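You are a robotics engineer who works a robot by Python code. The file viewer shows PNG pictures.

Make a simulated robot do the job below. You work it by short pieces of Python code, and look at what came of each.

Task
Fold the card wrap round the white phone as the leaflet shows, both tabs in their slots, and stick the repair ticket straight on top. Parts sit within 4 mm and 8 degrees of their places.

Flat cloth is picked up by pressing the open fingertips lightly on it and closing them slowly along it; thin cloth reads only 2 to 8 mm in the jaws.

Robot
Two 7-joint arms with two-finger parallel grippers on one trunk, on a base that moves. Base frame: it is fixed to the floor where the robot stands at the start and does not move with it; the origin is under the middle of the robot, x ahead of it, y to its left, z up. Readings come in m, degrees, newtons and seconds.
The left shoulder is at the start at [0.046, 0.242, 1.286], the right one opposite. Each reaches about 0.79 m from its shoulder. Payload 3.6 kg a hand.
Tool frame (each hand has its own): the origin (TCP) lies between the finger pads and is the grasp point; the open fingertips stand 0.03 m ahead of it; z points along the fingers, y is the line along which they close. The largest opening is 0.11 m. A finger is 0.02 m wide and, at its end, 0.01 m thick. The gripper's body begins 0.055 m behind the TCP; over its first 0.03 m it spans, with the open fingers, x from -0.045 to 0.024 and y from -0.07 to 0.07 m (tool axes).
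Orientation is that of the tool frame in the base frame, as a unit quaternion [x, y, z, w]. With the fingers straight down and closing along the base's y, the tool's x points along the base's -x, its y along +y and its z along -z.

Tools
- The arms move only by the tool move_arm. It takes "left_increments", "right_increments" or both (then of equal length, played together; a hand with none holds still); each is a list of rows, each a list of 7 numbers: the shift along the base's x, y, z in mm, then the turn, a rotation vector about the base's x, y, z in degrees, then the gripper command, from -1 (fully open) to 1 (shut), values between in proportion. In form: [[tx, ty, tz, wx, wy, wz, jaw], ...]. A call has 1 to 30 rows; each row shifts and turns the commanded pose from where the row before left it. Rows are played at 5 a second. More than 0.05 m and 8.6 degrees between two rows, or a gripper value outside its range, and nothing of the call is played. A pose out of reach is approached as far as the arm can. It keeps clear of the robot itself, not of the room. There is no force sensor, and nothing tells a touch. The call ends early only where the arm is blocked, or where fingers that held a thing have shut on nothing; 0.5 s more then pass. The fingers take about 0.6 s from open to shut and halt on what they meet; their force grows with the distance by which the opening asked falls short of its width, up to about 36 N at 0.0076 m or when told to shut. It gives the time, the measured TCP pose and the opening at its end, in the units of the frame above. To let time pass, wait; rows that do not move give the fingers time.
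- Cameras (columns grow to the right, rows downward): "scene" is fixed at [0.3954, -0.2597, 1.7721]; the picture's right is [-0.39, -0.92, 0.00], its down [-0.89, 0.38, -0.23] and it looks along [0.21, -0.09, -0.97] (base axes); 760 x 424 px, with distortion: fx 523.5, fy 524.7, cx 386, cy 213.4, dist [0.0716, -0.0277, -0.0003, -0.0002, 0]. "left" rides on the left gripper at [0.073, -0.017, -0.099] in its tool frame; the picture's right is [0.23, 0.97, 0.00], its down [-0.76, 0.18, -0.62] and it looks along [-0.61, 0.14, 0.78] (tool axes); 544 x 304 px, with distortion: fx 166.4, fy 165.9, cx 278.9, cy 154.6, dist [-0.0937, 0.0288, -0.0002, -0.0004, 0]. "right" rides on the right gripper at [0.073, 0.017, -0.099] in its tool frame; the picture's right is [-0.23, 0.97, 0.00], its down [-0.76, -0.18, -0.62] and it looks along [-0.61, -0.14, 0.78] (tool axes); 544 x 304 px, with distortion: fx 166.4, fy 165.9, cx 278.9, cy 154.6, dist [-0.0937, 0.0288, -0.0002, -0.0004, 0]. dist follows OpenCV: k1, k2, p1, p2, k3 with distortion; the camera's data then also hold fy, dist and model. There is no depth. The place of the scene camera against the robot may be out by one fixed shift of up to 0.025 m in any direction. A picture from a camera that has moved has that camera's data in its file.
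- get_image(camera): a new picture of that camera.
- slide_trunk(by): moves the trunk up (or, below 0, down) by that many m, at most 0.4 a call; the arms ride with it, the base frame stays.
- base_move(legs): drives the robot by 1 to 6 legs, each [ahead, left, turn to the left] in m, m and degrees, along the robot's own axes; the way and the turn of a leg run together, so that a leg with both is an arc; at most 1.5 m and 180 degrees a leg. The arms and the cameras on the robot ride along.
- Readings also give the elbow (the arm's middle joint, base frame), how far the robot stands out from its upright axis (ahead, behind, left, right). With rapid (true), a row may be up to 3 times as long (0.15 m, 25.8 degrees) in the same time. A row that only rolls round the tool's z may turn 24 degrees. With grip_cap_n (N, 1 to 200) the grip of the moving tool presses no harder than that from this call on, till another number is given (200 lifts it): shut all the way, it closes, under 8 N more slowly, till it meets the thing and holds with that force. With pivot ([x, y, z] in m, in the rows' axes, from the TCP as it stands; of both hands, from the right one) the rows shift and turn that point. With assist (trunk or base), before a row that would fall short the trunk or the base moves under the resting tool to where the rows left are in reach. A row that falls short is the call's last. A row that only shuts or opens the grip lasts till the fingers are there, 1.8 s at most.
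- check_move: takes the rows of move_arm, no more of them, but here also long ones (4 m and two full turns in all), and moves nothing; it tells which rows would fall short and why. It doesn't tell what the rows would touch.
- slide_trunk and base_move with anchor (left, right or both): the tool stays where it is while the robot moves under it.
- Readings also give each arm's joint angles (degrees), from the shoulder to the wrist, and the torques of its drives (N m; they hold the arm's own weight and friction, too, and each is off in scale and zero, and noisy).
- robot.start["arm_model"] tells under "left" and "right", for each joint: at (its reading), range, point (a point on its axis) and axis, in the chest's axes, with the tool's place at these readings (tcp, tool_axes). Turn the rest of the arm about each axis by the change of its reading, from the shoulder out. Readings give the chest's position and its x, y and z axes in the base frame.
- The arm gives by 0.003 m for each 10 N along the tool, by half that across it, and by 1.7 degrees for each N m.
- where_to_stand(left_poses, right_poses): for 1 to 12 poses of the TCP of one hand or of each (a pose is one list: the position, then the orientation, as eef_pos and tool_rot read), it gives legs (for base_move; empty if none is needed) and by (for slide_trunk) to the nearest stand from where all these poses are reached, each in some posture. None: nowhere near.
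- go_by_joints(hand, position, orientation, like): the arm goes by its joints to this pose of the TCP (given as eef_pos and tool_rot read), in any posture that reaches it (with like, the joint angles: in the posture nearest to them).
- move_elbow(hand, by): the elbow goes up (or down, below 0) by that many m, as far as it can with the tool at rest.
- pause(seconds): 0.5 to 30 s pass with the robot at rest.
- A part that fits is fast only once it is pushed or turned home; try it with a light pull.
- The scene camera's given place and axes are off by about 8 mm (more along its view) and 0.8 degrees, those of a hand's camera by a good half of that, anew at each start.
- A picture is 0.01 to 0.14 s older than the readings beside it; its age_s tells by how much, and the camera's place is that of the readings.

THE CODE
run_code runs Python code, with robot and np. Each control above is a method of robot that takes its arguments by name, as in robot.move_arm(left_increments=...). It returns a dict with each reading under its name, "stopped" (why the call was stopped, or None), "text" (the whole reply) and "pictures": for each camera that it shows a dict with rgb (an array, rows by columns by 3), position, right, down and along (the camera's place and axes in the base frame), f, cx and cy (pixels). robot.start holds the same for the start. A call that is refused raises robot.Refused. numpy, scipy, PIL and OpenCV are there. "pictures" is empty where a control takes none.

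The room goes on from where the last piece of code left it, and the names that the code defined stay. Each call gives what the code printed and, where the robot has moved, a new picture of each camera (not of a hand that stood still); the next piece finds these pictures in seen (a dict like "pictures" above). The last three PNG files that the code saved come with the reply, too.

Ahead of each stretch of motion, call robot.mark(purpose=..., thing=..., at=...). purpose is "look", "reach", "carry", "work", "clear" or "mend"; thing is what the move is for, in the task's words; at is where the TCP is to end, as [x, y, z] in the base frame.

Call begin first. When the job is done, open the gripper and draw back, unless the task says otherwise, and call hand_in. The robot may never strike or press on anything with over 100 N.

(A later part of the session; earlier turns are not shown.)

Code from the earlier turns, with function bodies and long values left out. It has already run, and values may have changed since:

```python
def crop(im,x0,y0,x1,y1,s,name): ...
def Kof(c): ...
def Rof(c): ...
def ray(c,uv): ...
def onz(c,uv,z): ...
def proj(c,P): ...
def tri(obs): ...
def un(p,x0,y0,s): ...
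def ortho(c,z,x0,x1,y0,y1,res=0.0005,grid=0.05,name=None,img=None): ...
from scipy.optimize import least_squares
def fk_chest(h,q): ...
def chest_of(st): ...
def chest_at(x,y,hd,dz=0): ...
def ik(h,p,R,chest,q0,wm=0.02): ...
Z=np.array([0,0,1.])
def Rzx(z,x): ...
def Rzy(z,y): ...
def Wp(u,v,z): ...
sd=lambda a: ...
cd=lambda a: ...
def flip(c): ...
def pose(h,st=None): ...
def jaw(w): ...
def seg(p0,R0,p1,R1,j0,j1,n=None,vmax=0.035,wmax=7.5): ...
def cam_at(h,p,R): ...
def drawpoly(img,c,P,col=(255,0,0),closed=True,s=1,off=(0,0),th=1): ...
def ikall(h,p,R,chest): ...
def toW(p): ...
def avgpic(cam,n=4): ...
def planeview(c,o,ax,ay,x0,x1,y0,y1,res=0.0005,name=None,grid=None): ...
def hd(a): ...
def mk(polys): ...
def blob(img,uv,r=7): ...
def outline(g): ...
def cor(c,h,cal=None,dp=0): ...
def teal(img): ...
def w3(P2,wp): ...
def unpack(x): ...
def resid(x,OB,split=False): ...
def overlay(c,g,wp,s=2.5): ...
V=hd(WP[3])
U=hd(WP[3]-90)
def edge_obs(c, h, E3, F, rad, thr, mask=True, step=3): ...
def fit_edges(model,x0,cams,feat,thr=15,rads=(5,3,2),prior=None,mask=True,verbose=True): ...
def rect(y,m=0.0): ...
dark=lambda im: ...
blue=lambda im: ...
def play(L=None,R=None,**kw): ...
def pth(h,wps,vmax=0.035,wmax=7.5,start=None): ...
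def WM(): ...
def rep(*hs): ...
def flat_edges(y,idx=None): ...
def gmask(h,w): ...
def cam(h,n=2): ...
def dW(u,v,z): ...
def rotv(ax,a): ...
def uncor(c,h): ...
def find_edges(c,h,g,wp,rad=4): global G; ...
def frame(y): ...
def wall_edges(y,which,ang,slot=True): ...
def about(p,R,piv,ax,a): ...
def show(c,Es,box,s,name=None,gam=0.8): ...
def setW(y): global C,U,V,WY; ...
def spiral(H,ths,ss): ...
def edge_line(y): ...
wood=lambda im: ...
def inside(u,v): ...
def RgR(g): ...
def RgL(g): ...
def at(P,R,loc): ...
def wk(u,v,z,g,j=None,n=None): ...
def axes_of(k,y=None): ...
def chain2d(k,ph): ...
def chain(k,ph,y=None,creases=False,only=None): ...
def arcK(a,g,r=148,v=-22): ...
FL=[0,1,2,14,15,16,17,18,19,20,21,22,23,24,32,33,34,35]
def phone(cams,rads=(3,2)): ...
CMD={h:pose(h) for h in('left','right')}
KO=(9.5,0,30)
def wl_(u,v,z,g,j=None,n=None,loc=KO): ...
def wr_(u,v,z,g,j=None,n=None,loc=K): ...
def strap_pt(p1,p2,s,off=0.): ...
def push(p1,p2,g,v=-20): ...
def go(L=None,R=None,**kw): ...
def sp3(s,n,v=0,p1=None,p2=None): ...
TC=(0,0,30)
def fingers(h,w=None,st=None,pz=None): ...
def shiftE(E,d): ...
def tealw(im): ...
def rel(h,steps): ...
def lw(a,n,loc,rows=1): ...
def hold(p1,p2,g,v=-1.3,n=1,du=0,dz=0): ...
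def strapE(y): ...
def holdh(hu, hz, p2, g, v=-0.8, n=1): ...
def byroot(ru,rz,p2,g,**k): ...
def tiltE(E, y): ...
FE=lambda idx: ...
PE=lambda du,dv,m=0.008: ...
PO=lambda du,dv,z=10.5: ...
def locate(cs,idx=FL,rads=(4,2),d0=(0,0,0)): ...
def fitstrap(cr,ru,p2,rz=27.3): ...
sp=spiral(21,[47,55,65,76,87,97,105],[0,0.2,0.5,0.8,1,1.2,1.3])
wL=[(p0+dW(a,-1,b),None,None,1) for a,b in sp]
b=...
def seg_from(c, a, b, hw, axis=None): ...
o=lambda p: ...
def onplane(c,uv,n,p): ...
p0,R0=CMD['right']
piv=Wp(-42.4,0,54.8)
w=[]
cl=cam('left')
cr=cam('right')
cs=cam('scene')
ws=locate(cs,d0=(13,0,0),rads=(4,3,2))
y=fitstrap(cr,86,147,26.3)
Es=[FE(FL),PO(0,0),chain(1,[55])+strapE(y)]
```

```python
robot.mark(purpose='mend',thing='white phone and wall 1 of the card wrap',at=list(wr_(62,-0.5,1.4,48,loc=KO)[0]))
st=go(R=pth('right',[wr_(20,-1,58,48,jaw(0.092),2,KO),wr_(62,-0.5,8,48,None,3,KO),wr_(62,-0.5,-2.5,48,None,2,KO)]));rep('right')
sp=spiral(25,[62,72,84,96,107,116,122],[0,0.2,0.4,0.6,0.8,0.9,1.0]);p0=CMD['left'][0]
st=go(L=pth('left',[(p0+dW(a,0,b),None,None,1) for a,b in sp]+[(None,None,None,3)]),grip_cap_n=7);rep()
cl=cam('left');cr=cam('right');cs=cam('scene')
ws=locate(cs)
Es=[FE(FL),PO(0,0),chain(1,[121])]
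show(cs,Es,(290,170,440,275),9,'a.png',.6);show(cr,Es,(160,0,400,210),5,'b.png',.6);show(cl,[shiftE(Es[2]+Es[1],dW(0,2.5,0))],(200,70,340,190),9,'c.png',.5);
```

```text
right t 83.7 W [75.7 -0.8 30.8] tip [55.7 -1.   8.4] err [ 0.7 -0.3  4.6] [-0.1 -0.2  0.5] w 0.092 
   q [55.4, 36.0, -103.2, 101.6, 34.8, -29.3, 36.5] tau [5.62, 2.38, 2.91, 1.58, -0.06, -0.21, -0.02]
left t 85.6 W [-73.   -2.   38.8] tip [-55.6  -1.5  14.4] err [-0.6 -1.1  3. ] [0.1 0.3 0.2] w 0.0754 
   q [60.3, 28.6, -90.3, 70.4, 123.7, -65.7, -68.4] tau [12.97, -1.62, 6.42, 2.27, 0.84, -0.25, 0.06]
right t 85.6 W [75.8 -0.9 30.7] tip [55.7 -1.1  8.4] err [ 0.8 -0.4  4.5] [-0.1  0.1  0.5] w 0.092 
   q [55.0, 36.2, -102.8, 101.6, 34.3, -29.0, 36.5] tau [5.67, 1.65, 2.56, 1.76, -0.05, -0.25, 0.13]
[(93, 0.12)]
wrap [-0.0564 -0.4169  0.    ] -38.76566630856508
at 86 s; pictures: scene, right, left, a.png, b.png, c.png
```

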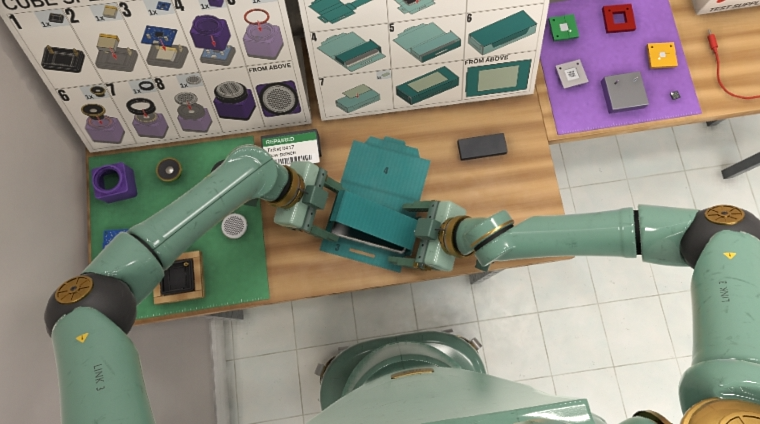

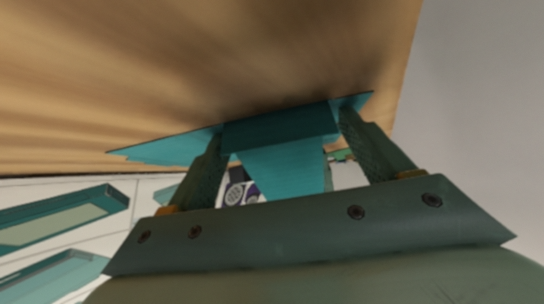

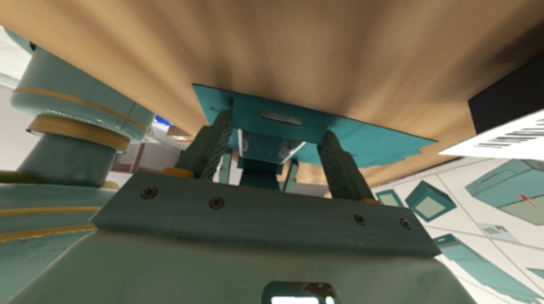

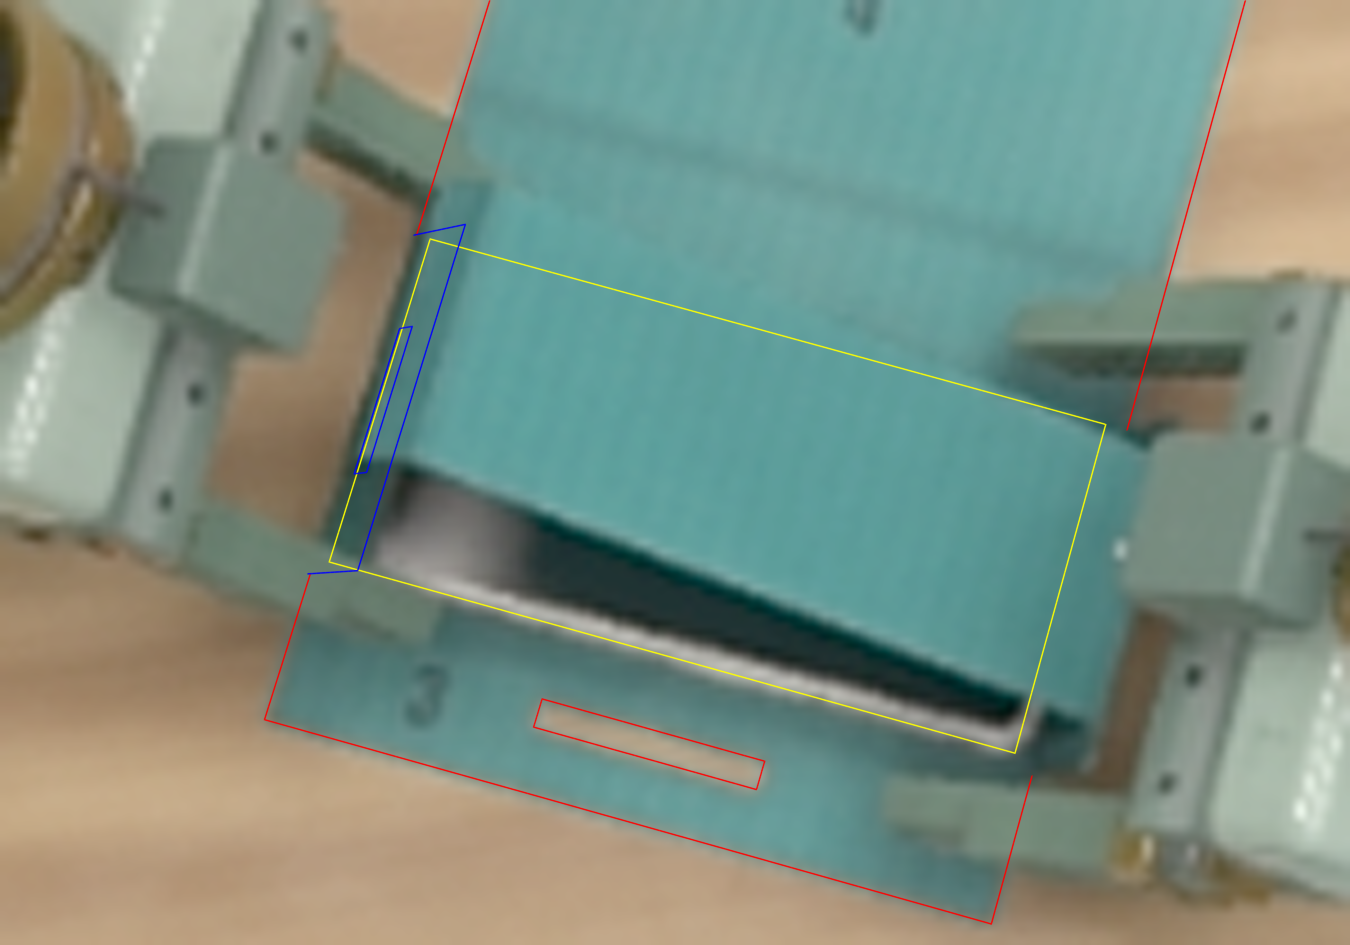

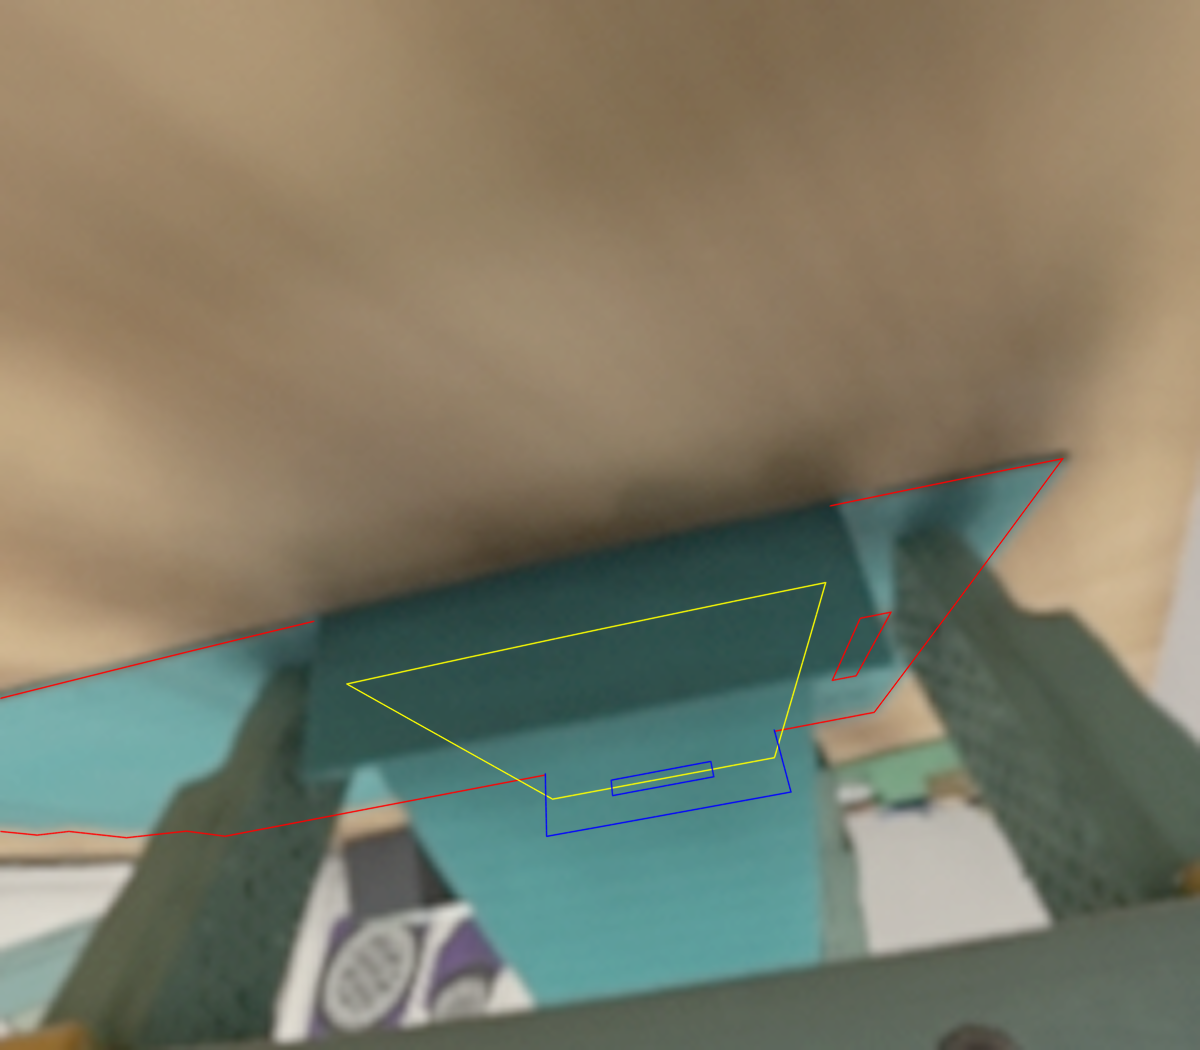

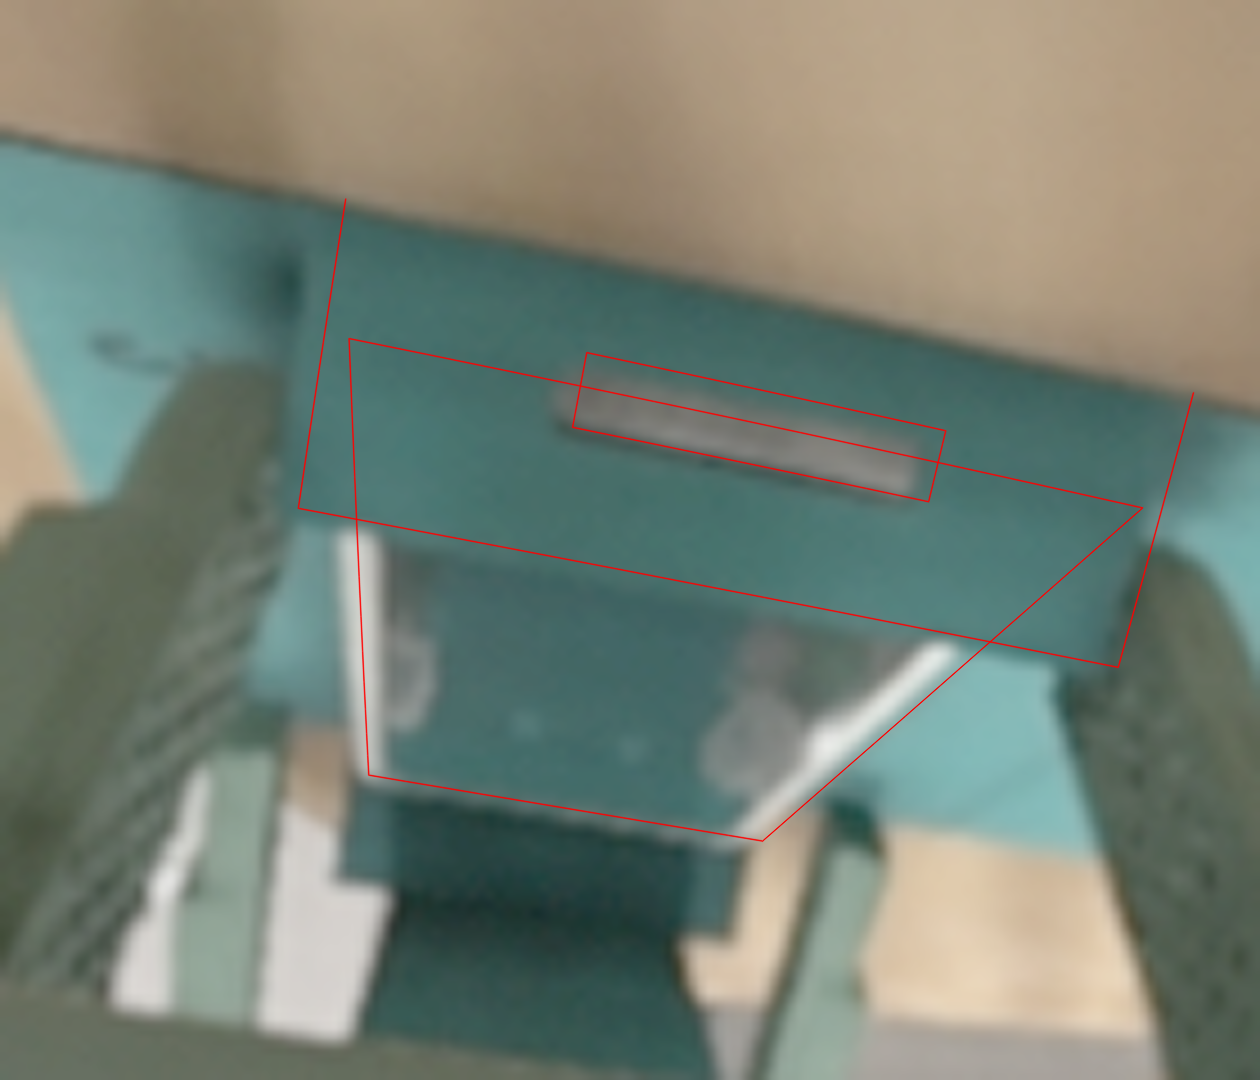

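```python
setW(ws)
o=lambda p:un(p,160,0,5)
print(seg_from(cr,o((893,662)),o((298,780)),37.8))
sp=spiral(25,[125,118,110,103],[0,0.2,0.4,0.6]);p0=CMD['left'][0]
st=go(L=pth('left',[(p0+dW(a,0.3,b),None,None,1) for a,b in sp]))
st=play(L=[[0,0,0,0,0,0,jaw(0.062)]],grip_cap_n=25)
P1,P2=68,147.5
wR=[wr_(62,-0.5,10,48,None,1,KO),wr_(*sp3(85,7,-1.2),42.5,jaw(0.070),4,TC)]
robot.mark(purpose='reach',thing='strap 2 of the card wrap',at=list(wR[-1][0]))
st=go(R=pth('right',wR));rep()
cl=cam('left');cr=cam('right');cs=cam('scene')
ws=locate(cs)
Es=[FE(FL),PO(2,0),chain(1,[104])+chain(2,[P1,P2,P2+70,P2+150],creases=True)]
show(cs,Es,(290,170,440,275),9,'a.png',.6);show(cr,Es[2:],(160,0,400,210),5,'b.png',.6);show(cl,[shiftE(Es[2],dW(0,1,0))],(200,70,340,190),9,'c.png',.5);
```

```text
(array([88.5, -0.4, 27.4]), array([-0., -0.,  0.,  0.]))
left t 88.7 W [-81.2  -1.4  41.8] tip [-63.6  -1.1  17.5] err [ 0.2 -1.5  2.7] [ 0.   0.  -0.3] w 0.075 
   q [60.3, 29.1, -89.7, 69.8, 125.0, -67.2, -69.4] tau [14.98, 1.63, 6.45, 1.88, 0.35, -0.14, 0.1]
right t 88.7 W [35.6 -1.4 86.8] tip [13.6 -1.6 66.4] err [ 0.5 -0.2  1.4] [-0.1 -0.3  0.3] w 0.07 
   q [58.5, 34.4, -99.8, 106.2, 35.8, -32.2, 40.0] tau [7.64, 1.32, 4.86, 3.63, -0.38, 0.7, 0.0]
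[(93, 0.12)]
wrap [-1.388  -0.1271  0.    ] -38.592433589748445
at 89 s; pictures: scene, right, left, a.png, b.png, c.png
```

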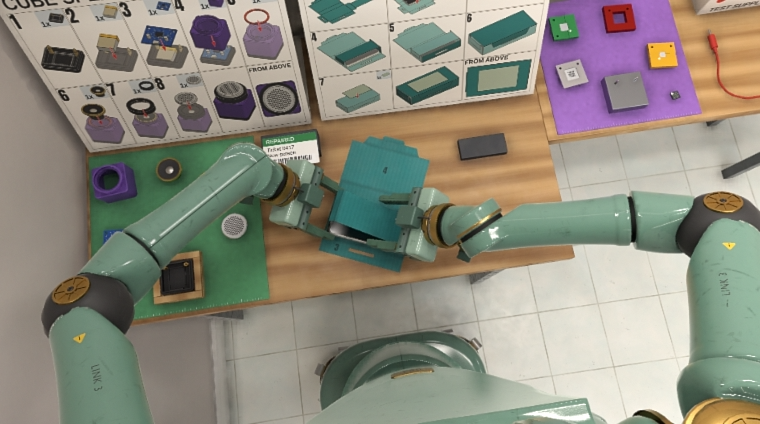

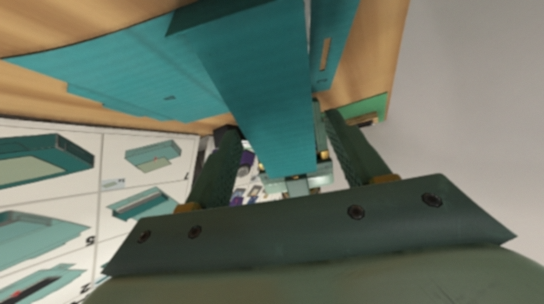

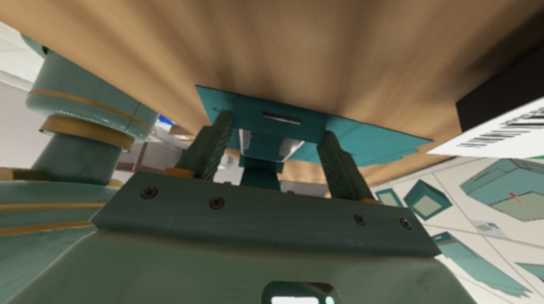

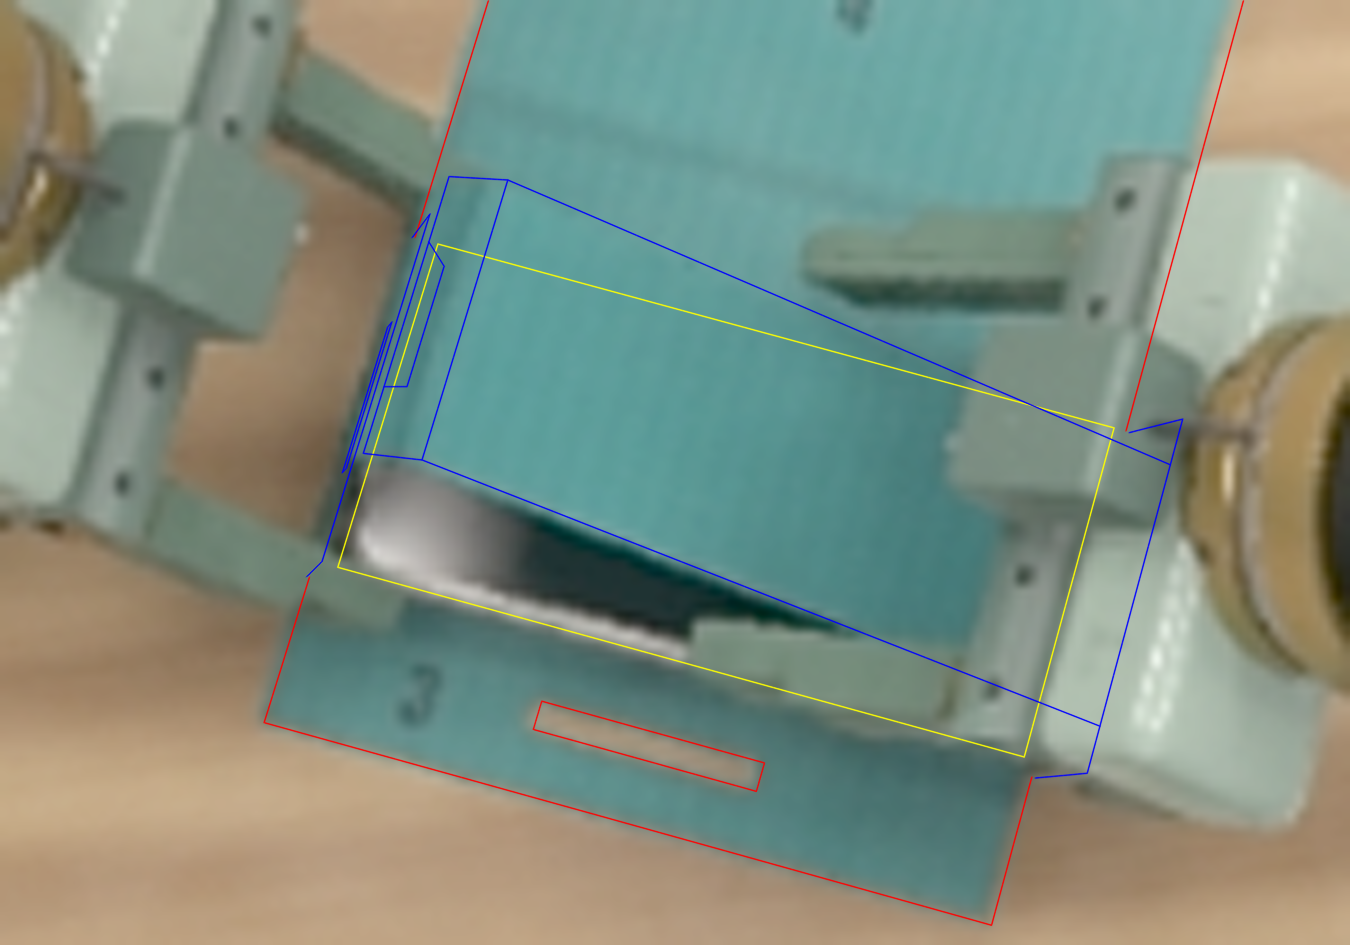

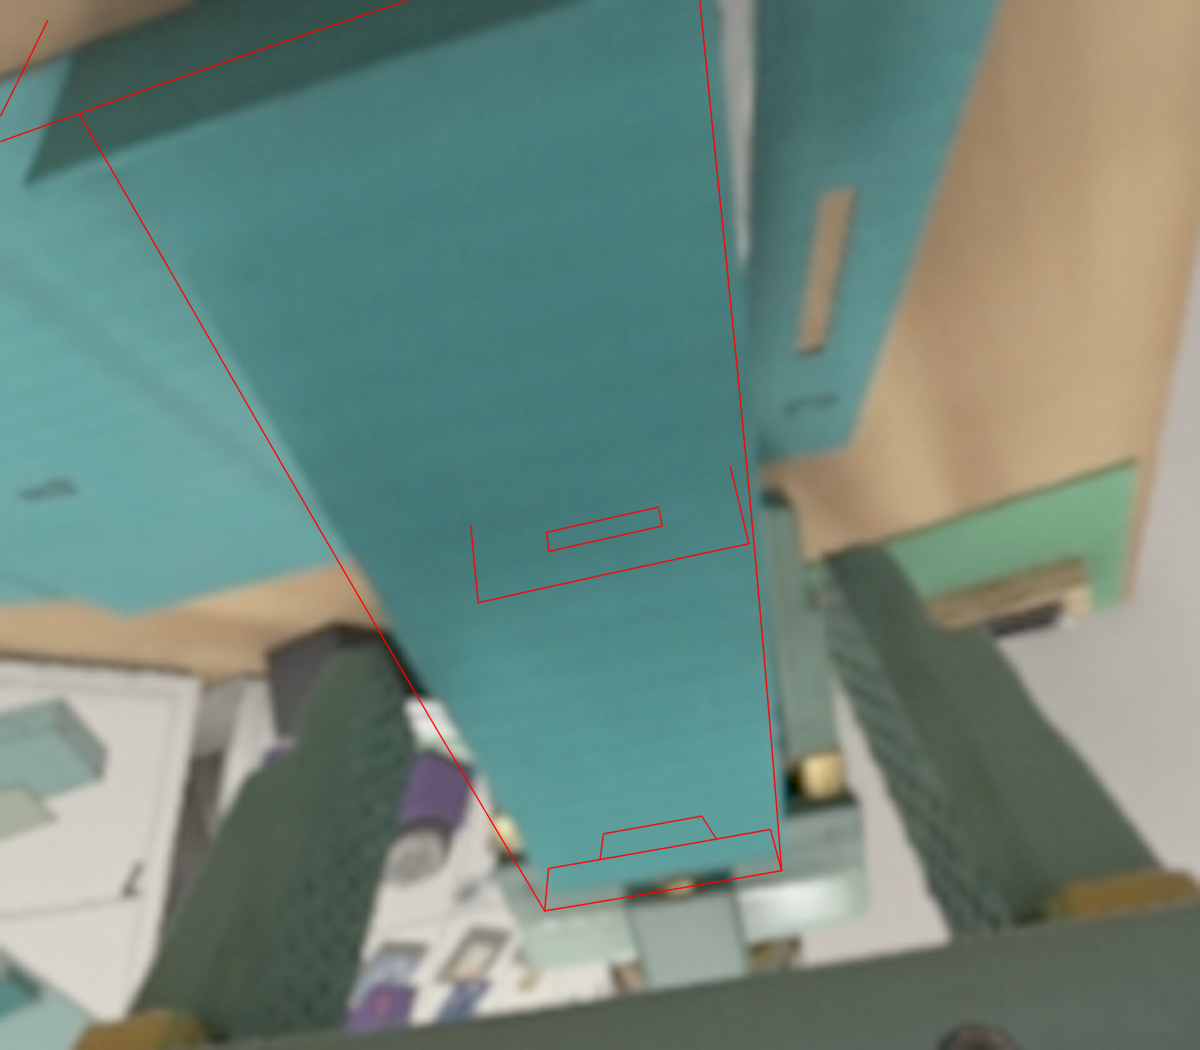

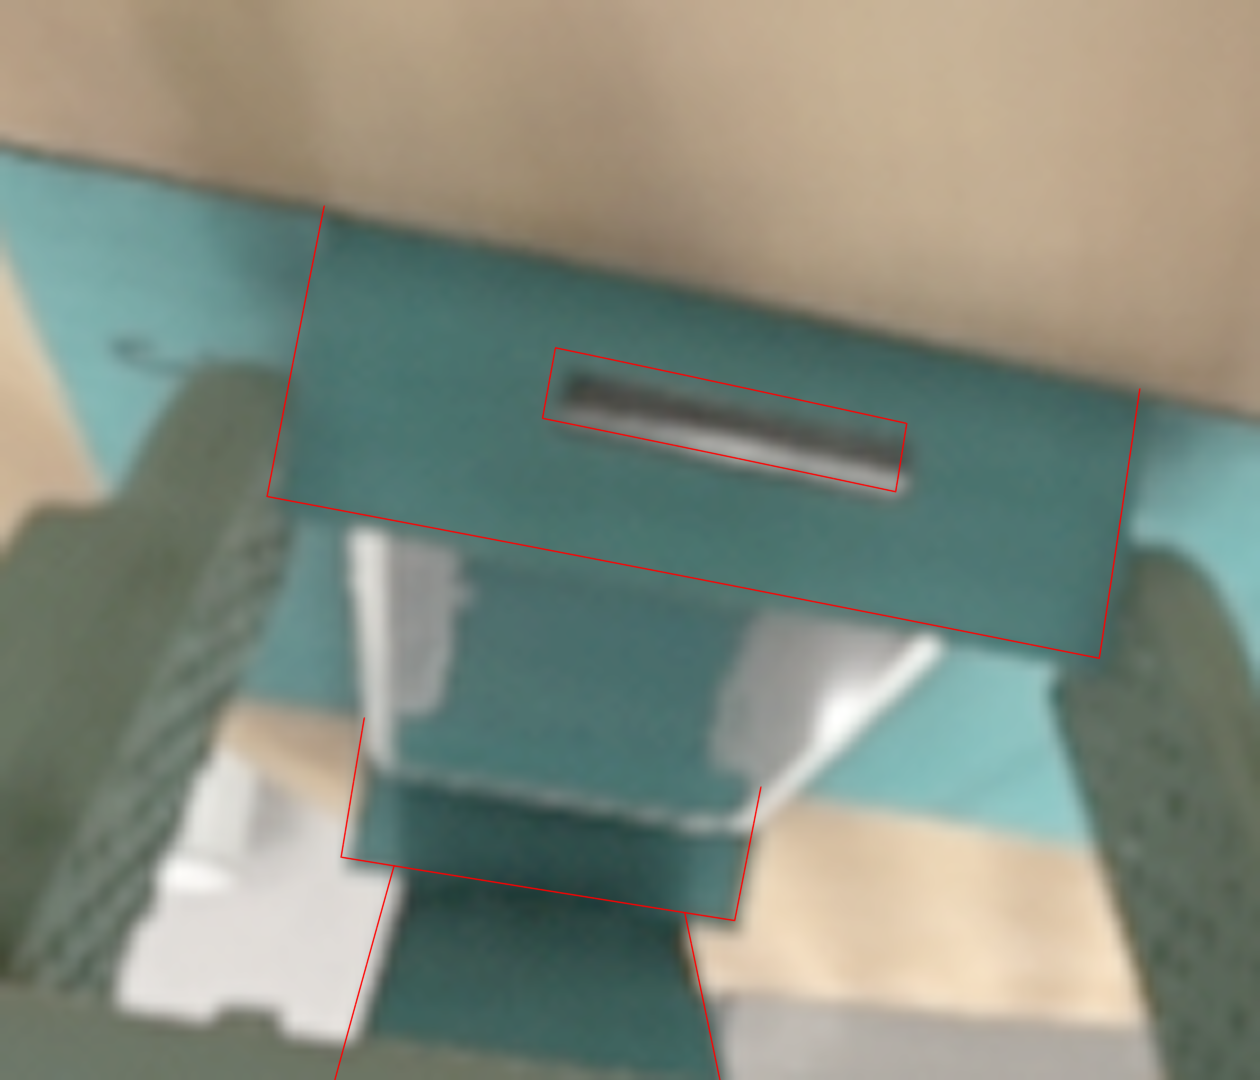

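```python
p0,R0=CMD['right']
st=play(R=pth('right',[(p0+dW(-1.5,-0.8,-2),None,jaw(0.064),1),(None,None,jaw(0.045),1)]),grip_cap_n=25);rep()
cl=cam('left');cr=cam('right');cs=cam('scene')
setW(locate(cs))
def tiltE(E,y):
    M=rotv(Z,y[2])@rotv(-V,y[3]);o=Wp(-78.5,0,0);d=dW(y[0],y[1],y[4] if len(y)>4 else 0)
    return [(o+M@(e[0]-o)+d,o+M@(e[1]-o)+d,M@e[2]) for e in E]
for h,c in(('right',cr),('left',cl)):
    print(h,fit_edges(lambda y:tiltE(FE([0,1,2,14,15,16,17,23,24,32,33,34,35]),y),[0,0,0,0,0],[(h,c)],teal,thr=15,rads=(3,2),prior=np.array([2,2,1,2,2])))
show(cs,[PO(0,0),FE(FL)],(290,170,440,275),9,'a.png',.6);show(cr,[],(150,0,390,210),5,'b.png',.6);
```

```text
left t 90.0 W [-81.1  -1.2  41.1] tip [-63.4  -1.   16.9] err [ 0.3 -1.3  2. ] [ 0.  -0.2 -0.6] w 0.075 
   q [60.3, 29.2, -89.7, 70.0, 125.1, -67.4, -69.6] tau [15.69, 0.95, 8.1, 0.42, 0.55, 0.42, 0.33]
right t 90.0 W [34.9 -2.2 84.7] tip [12.9 -2.4 64.3] err [ 1.3 -0.2  1.3] [-0.  -0.4  0.3] w 0.0546 
   q [58.2, 34.1, -99.6, 105.8, 35.5, -32.3, 40.1] tau [7.37, -1.32, 4.0, 4.03, -0.08, 0.8, 0.04]
[(92, 0.12)]
wrap [-1.215  -1.5048  0.    ] -38.93502208708697
[(179, 0.16)]
right [-0.3105 -0.5561  0.0756 -0.0043  0.2591]
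[(66, 0.19)]
left [-1.8815  2.4415 -0.2233 -0.2226  0.7092]
at 90 s; pictures: scene, right, a.png, b.png
```

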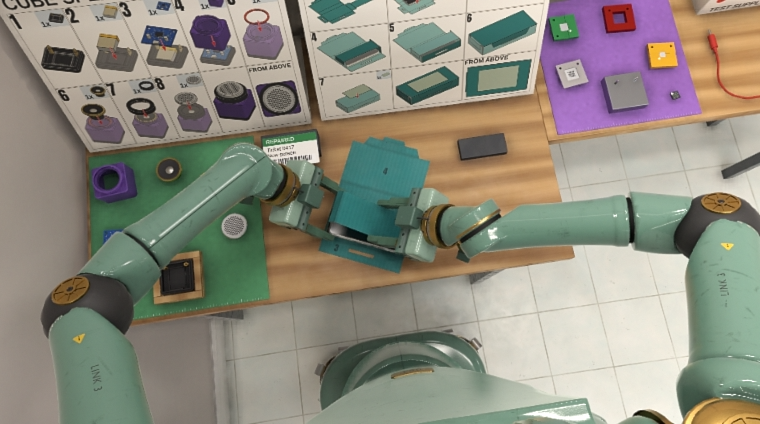

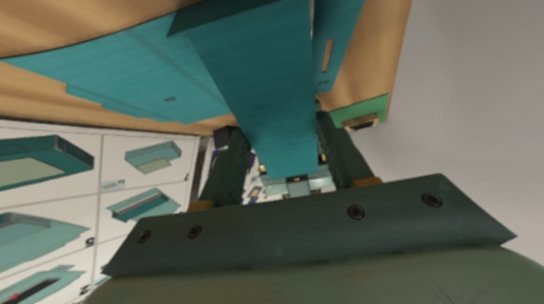

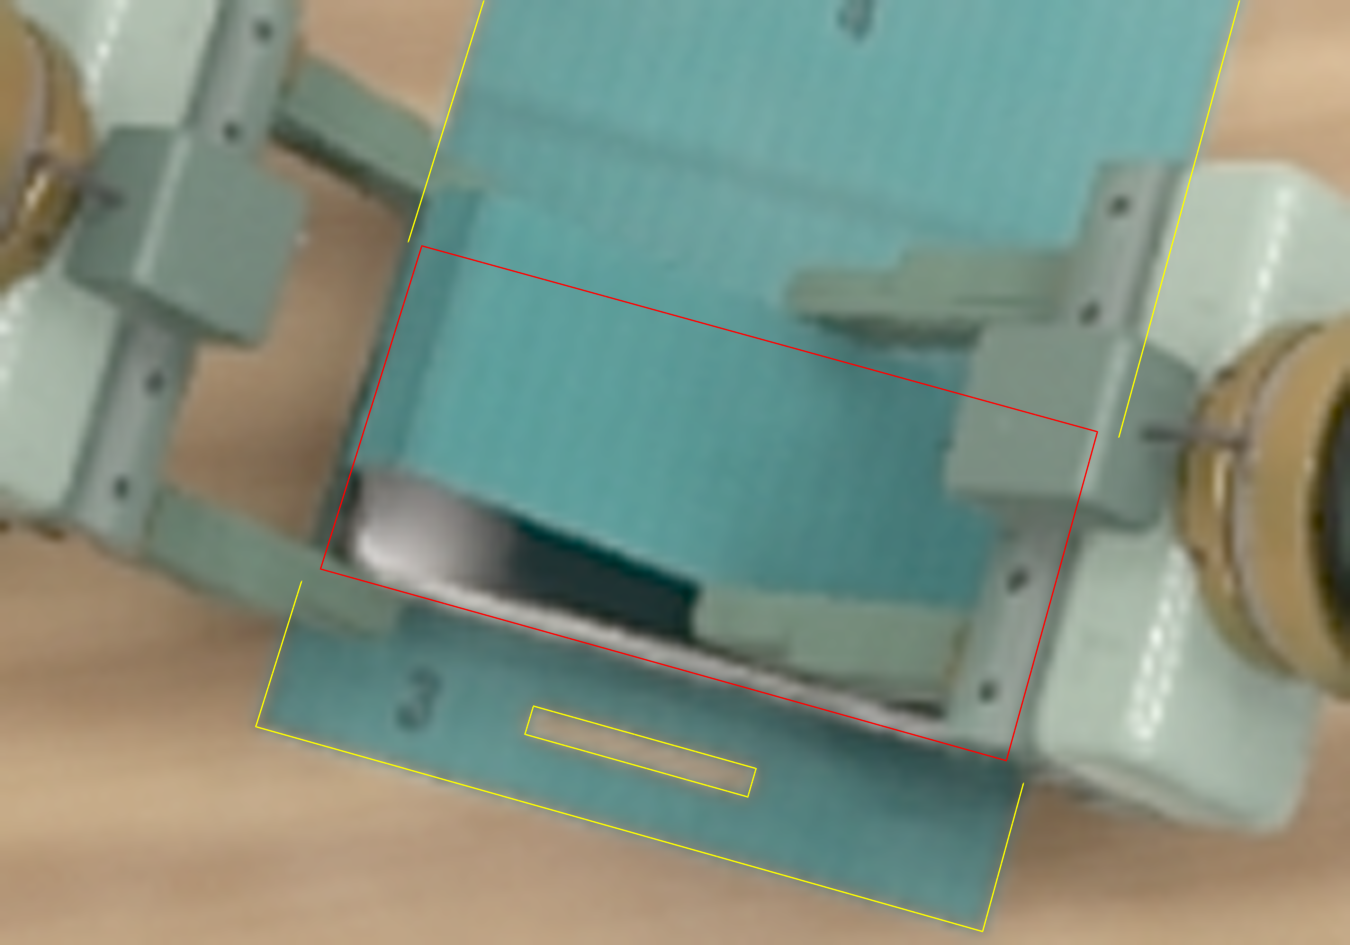

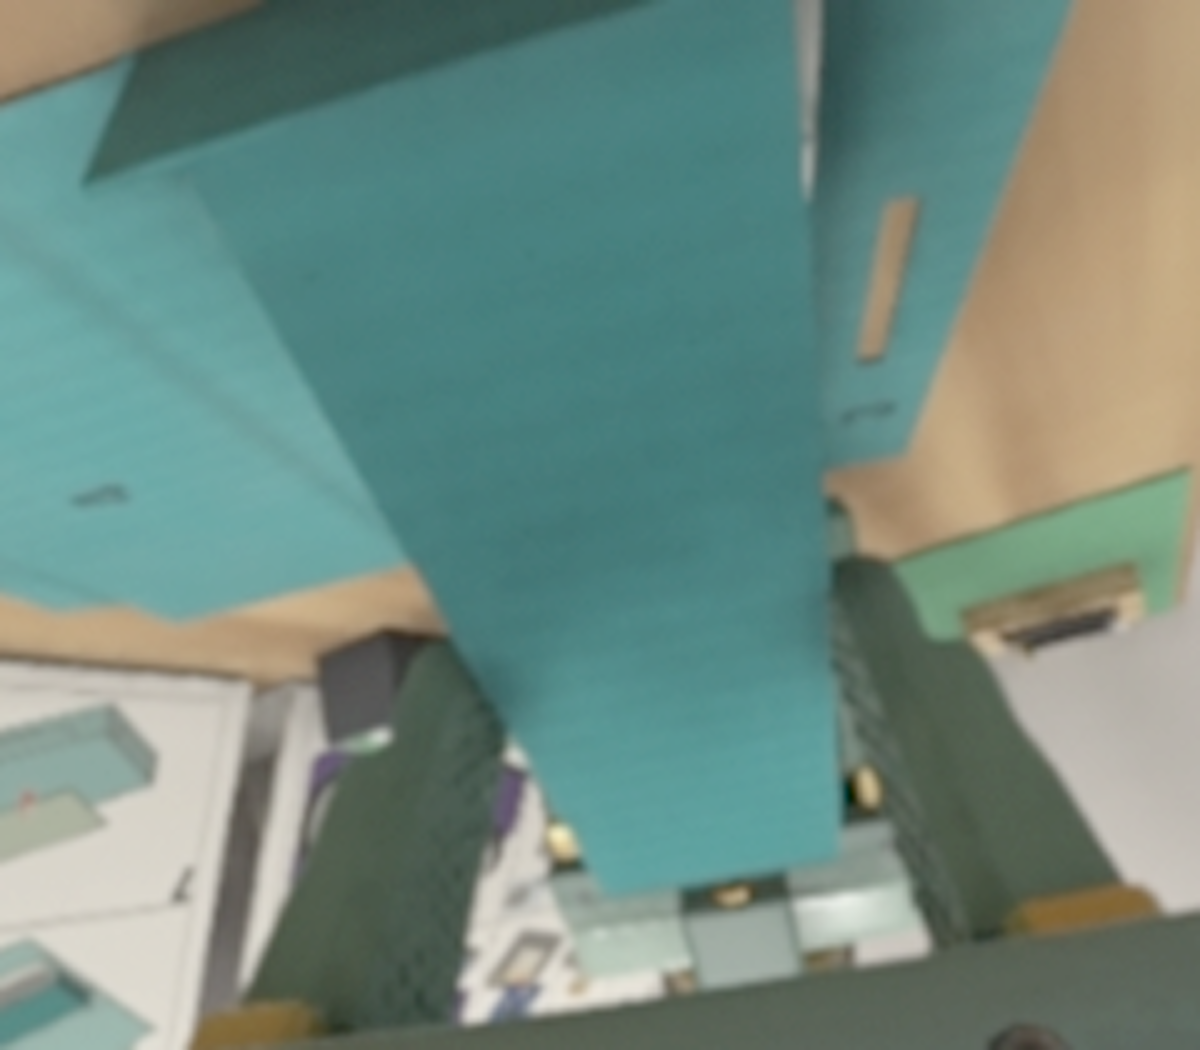

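```python
o=lambda p:un(p,150,0,5)
def f(y):
    P=chain2d(2,y[:2]);d=dW(-.3,y[2],.2)
    return np.r_[(proj(cr,[Wp(P[1][0],37.8,P[1][1])+d,Wp(P[2][0],27.9,P[2][1])+d,Wp(P[2][0],-27.9,P[2][1])+d])-[o((86,182)),o((604,895)),o((839,857))]).ravel(),(proj(cs,Wp(P[2][0],-27.9,P[2][1]))-un((402,473),290,170,9)).ravel()]
s=least_squares(f,[70,148,-.5]);print(s.x,np.round(s.fun,1));P1,P2=s.x[:2]
REF=(CMD['right'][0]+dW(0,1.0,0),CMD['right'][1],chain2d(2,[P1,P2]),P2)
def rigid(p1,p2,n=1):
    p,R,P,a=REF;Q=chain2d(2,[p1,p2]);pp,RR=about(p,R,Wp(P[1][0],0,P[1][1]),V,a-p2)
    return (pp+dW(Q[1][0]-P[1][0],0,Q[1][1]-P[1][1]),RR,None,n)
def byhook(hu,hz):
    return least_squares(lambda y:chain2d(2,y)[2]-[hu,hz],[85,175]).x
e=byhook(-84,36);print(e)
w=[rigid(P1+(e[0]-P1)*min(1,1.2*f),P2+(e[1]-P2)*f) for f in(.12,.32,.52,.7,.85,.95,1)]
robot.mark(purpose='work',thing='tab of strap 2 into slot 1',at=list(rigid(*byhook(-74,26.6))[0]))
st=go(R=pth('right',w));rep()
cl=cam('left');cr=cam('right');cs=cam('scene');ws=locate(cs)
Es=[FE(FL),chain(1,[104])+chain(2,[e[0],e[1],e[1]+70,e[1]+150],creases=True)]
show(cs,Es,(290,170,440,275),9,'a.png',.6);show(cl,[],(210,80,350,180),10,'b.png',.6);show(cl,[shiftE(Es[1],dW(-1,2.4,1))],(210,80,350,180),10,'c.png',.5);
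```

```text
[ 69.9858 149.9364  -0.385 ] [-0.3 -0.2  0.7  0.2 -0.   0.  -1.  -0.9]
[ 97.2274 176.8132]
left t 91.8 W [-80.1   0.8  41.3] tip [-62.4   1.1  17.1] err [ 0.1 -0.5  2.2] [ 0.2 -0.1 -0.5] w 0.075 
   q [60.2, 29.1, -89.6, 69.8, 124.9, -67.1, -69.7] tau [15.02, 1.51, 7.33, 0.53, 0.44, 0.3, 0.23]
right t 91.8 W [ 3.  -0.2 56. ] tip [-7.4 -0.4 27.8] err [ 0.9 -0.8  1.2] [-0.1 -0.4  0.4] w 0.0546 
   q [72.7, 13.9, -111.1, 90.5, 72.3, -54.5, 39.4] tau [9.03, -3.39, 4.57, 2.81, -0.07, 0.56, 0.05]
[(89, 0.13)]
wrap [-0.4098  1.1343  0.    ] -38.706234204316395
at 92 s; pictures: scene, right, a.png, b.png, c.png
```

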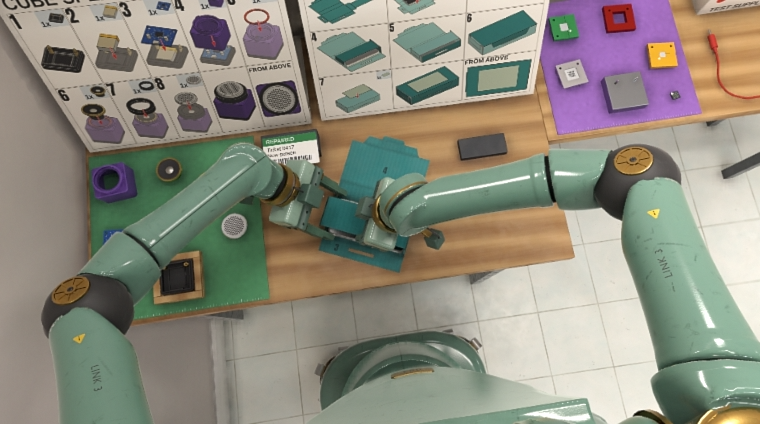

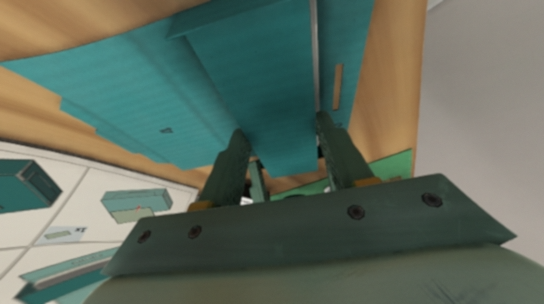

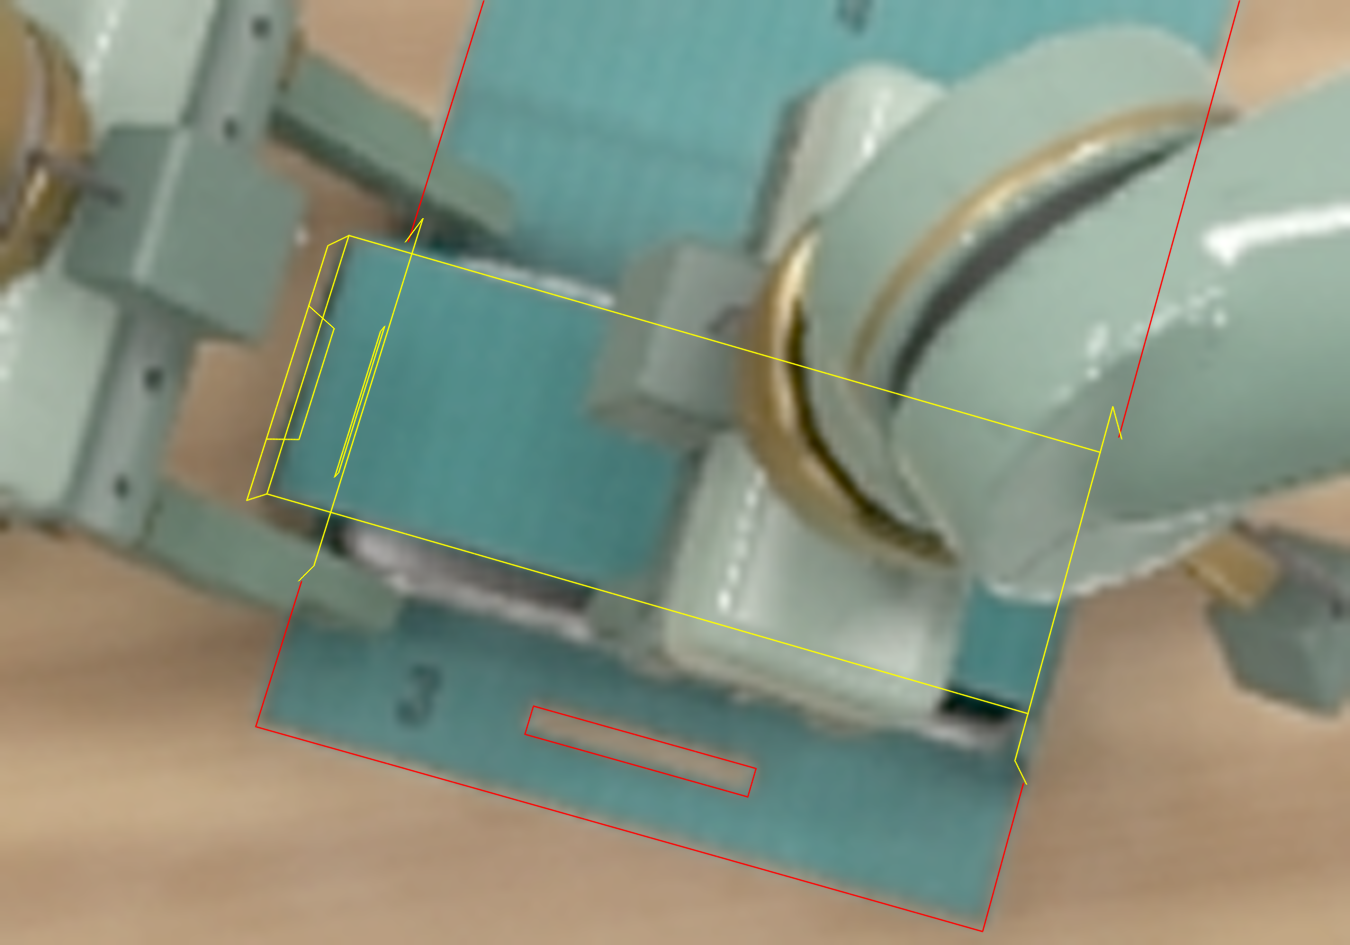

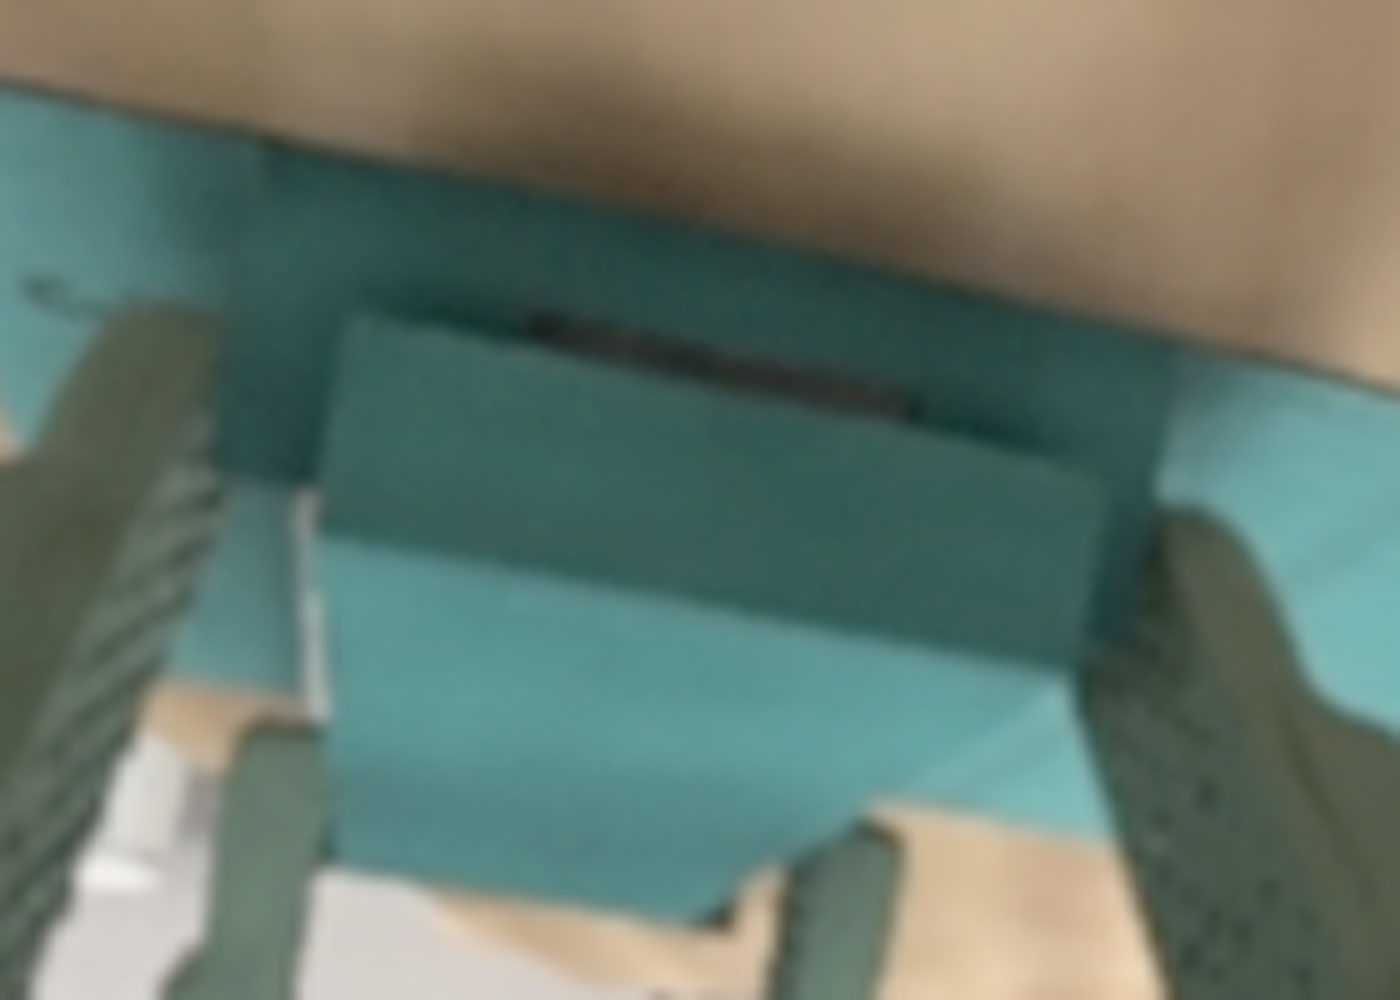

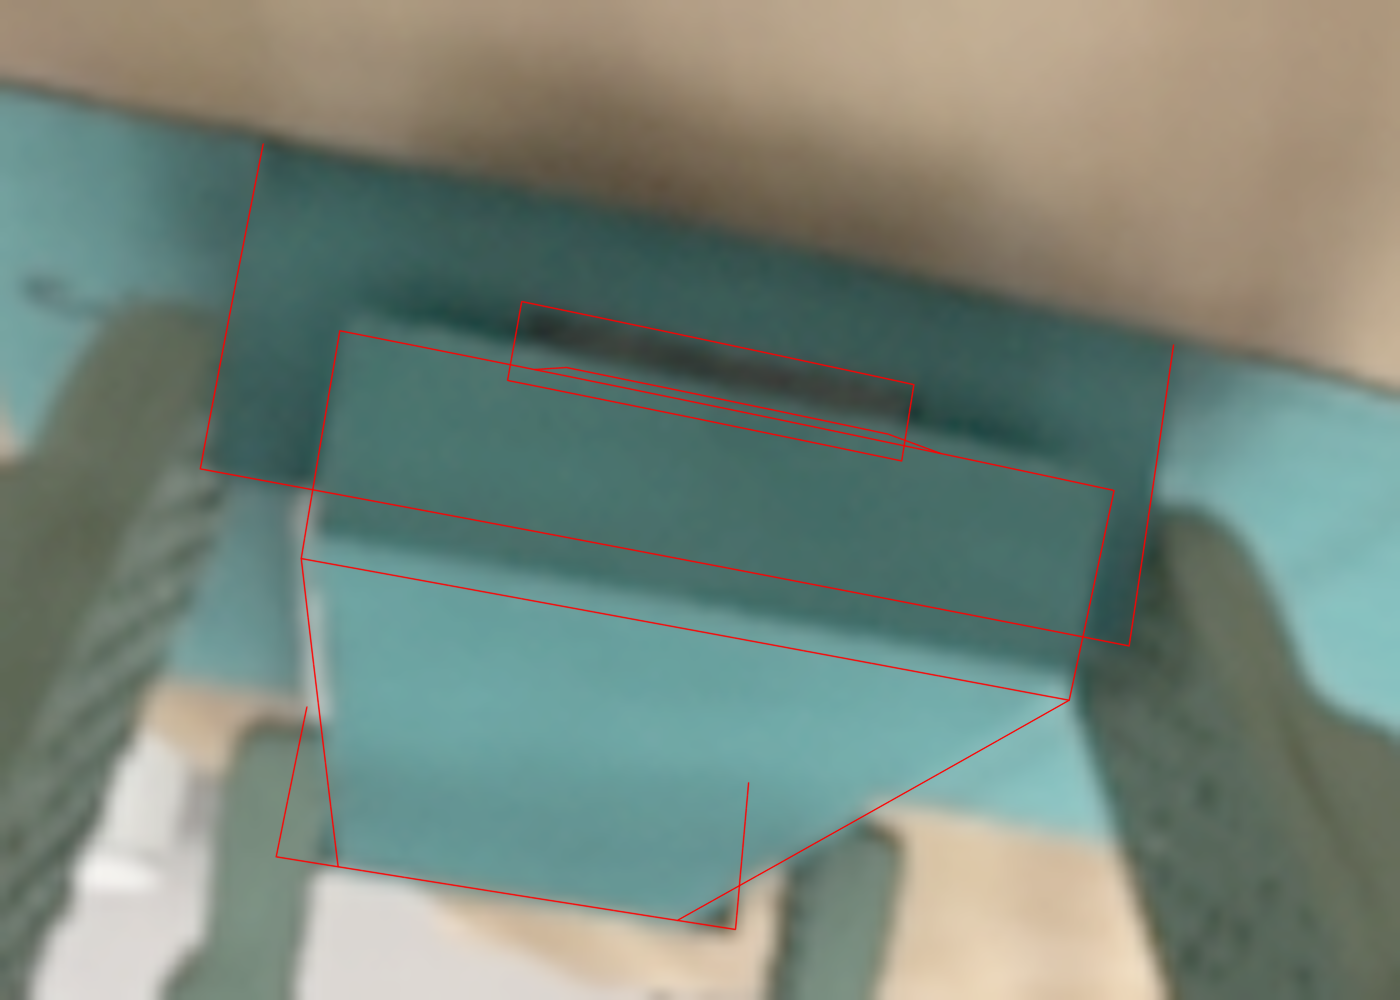

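```python
o=lambda p:un(p,210,80,10)
print('flap end',seg_from(cl,o((350,314)),o((1105,478)),27.9))
print('hook',seg_from(cl,o((316,535)),o((1068,676)),27.9))
print('wall top',seg_from(cl,o((207,468)),o((1132,648)),37.8))
print('wall foot',seg_from(cl,o((262,142)),o((1175,345)),37.8))
print('slot lower edge',seg_from(cl,o((527,308)),o((918,392)),16.1))
print('hook from scene',onplane(cs,un((282,490),290,170,9),Z,Wp(0,0,35)))
print('hook on u=-82.5',onplane(cl,o((690,605)),U,Wp(-82.5,0,0)))
show(cs,[],(310,195,350,245),20,'a.png',.6);show(cr,[shiftE(Es[1],dW(0,0,0))],(230,130,350,200),11,'b.png',.6);
```

```text
flap end (array([-89. ,   2.7,  20.4]), array([-0.1,  0.3,  0.1, -0.4]))
hook (array([-83.3,   2.9,  34.5]), array([-0.,  0.,  0., -0.]))
wall top (array([-72.9,   2.9,  26.8]), array([-0. ,  0.2,  0. , -0.2]))
wall foot (array([-79.9,   2.4,   2. ]), array([-0. ,  0.1,  0. , -0.1]))
slot lower edge (array([-77.2,   2.9,  10.1]), array([-0. ,  0.1,  0. , -0.1]))
hook from scene [-81.4 -26.2  35. ]
hook on u=-82.5 [-82.5   1.9  34.2]
at 92 s; pictures: a.png, b.png
```

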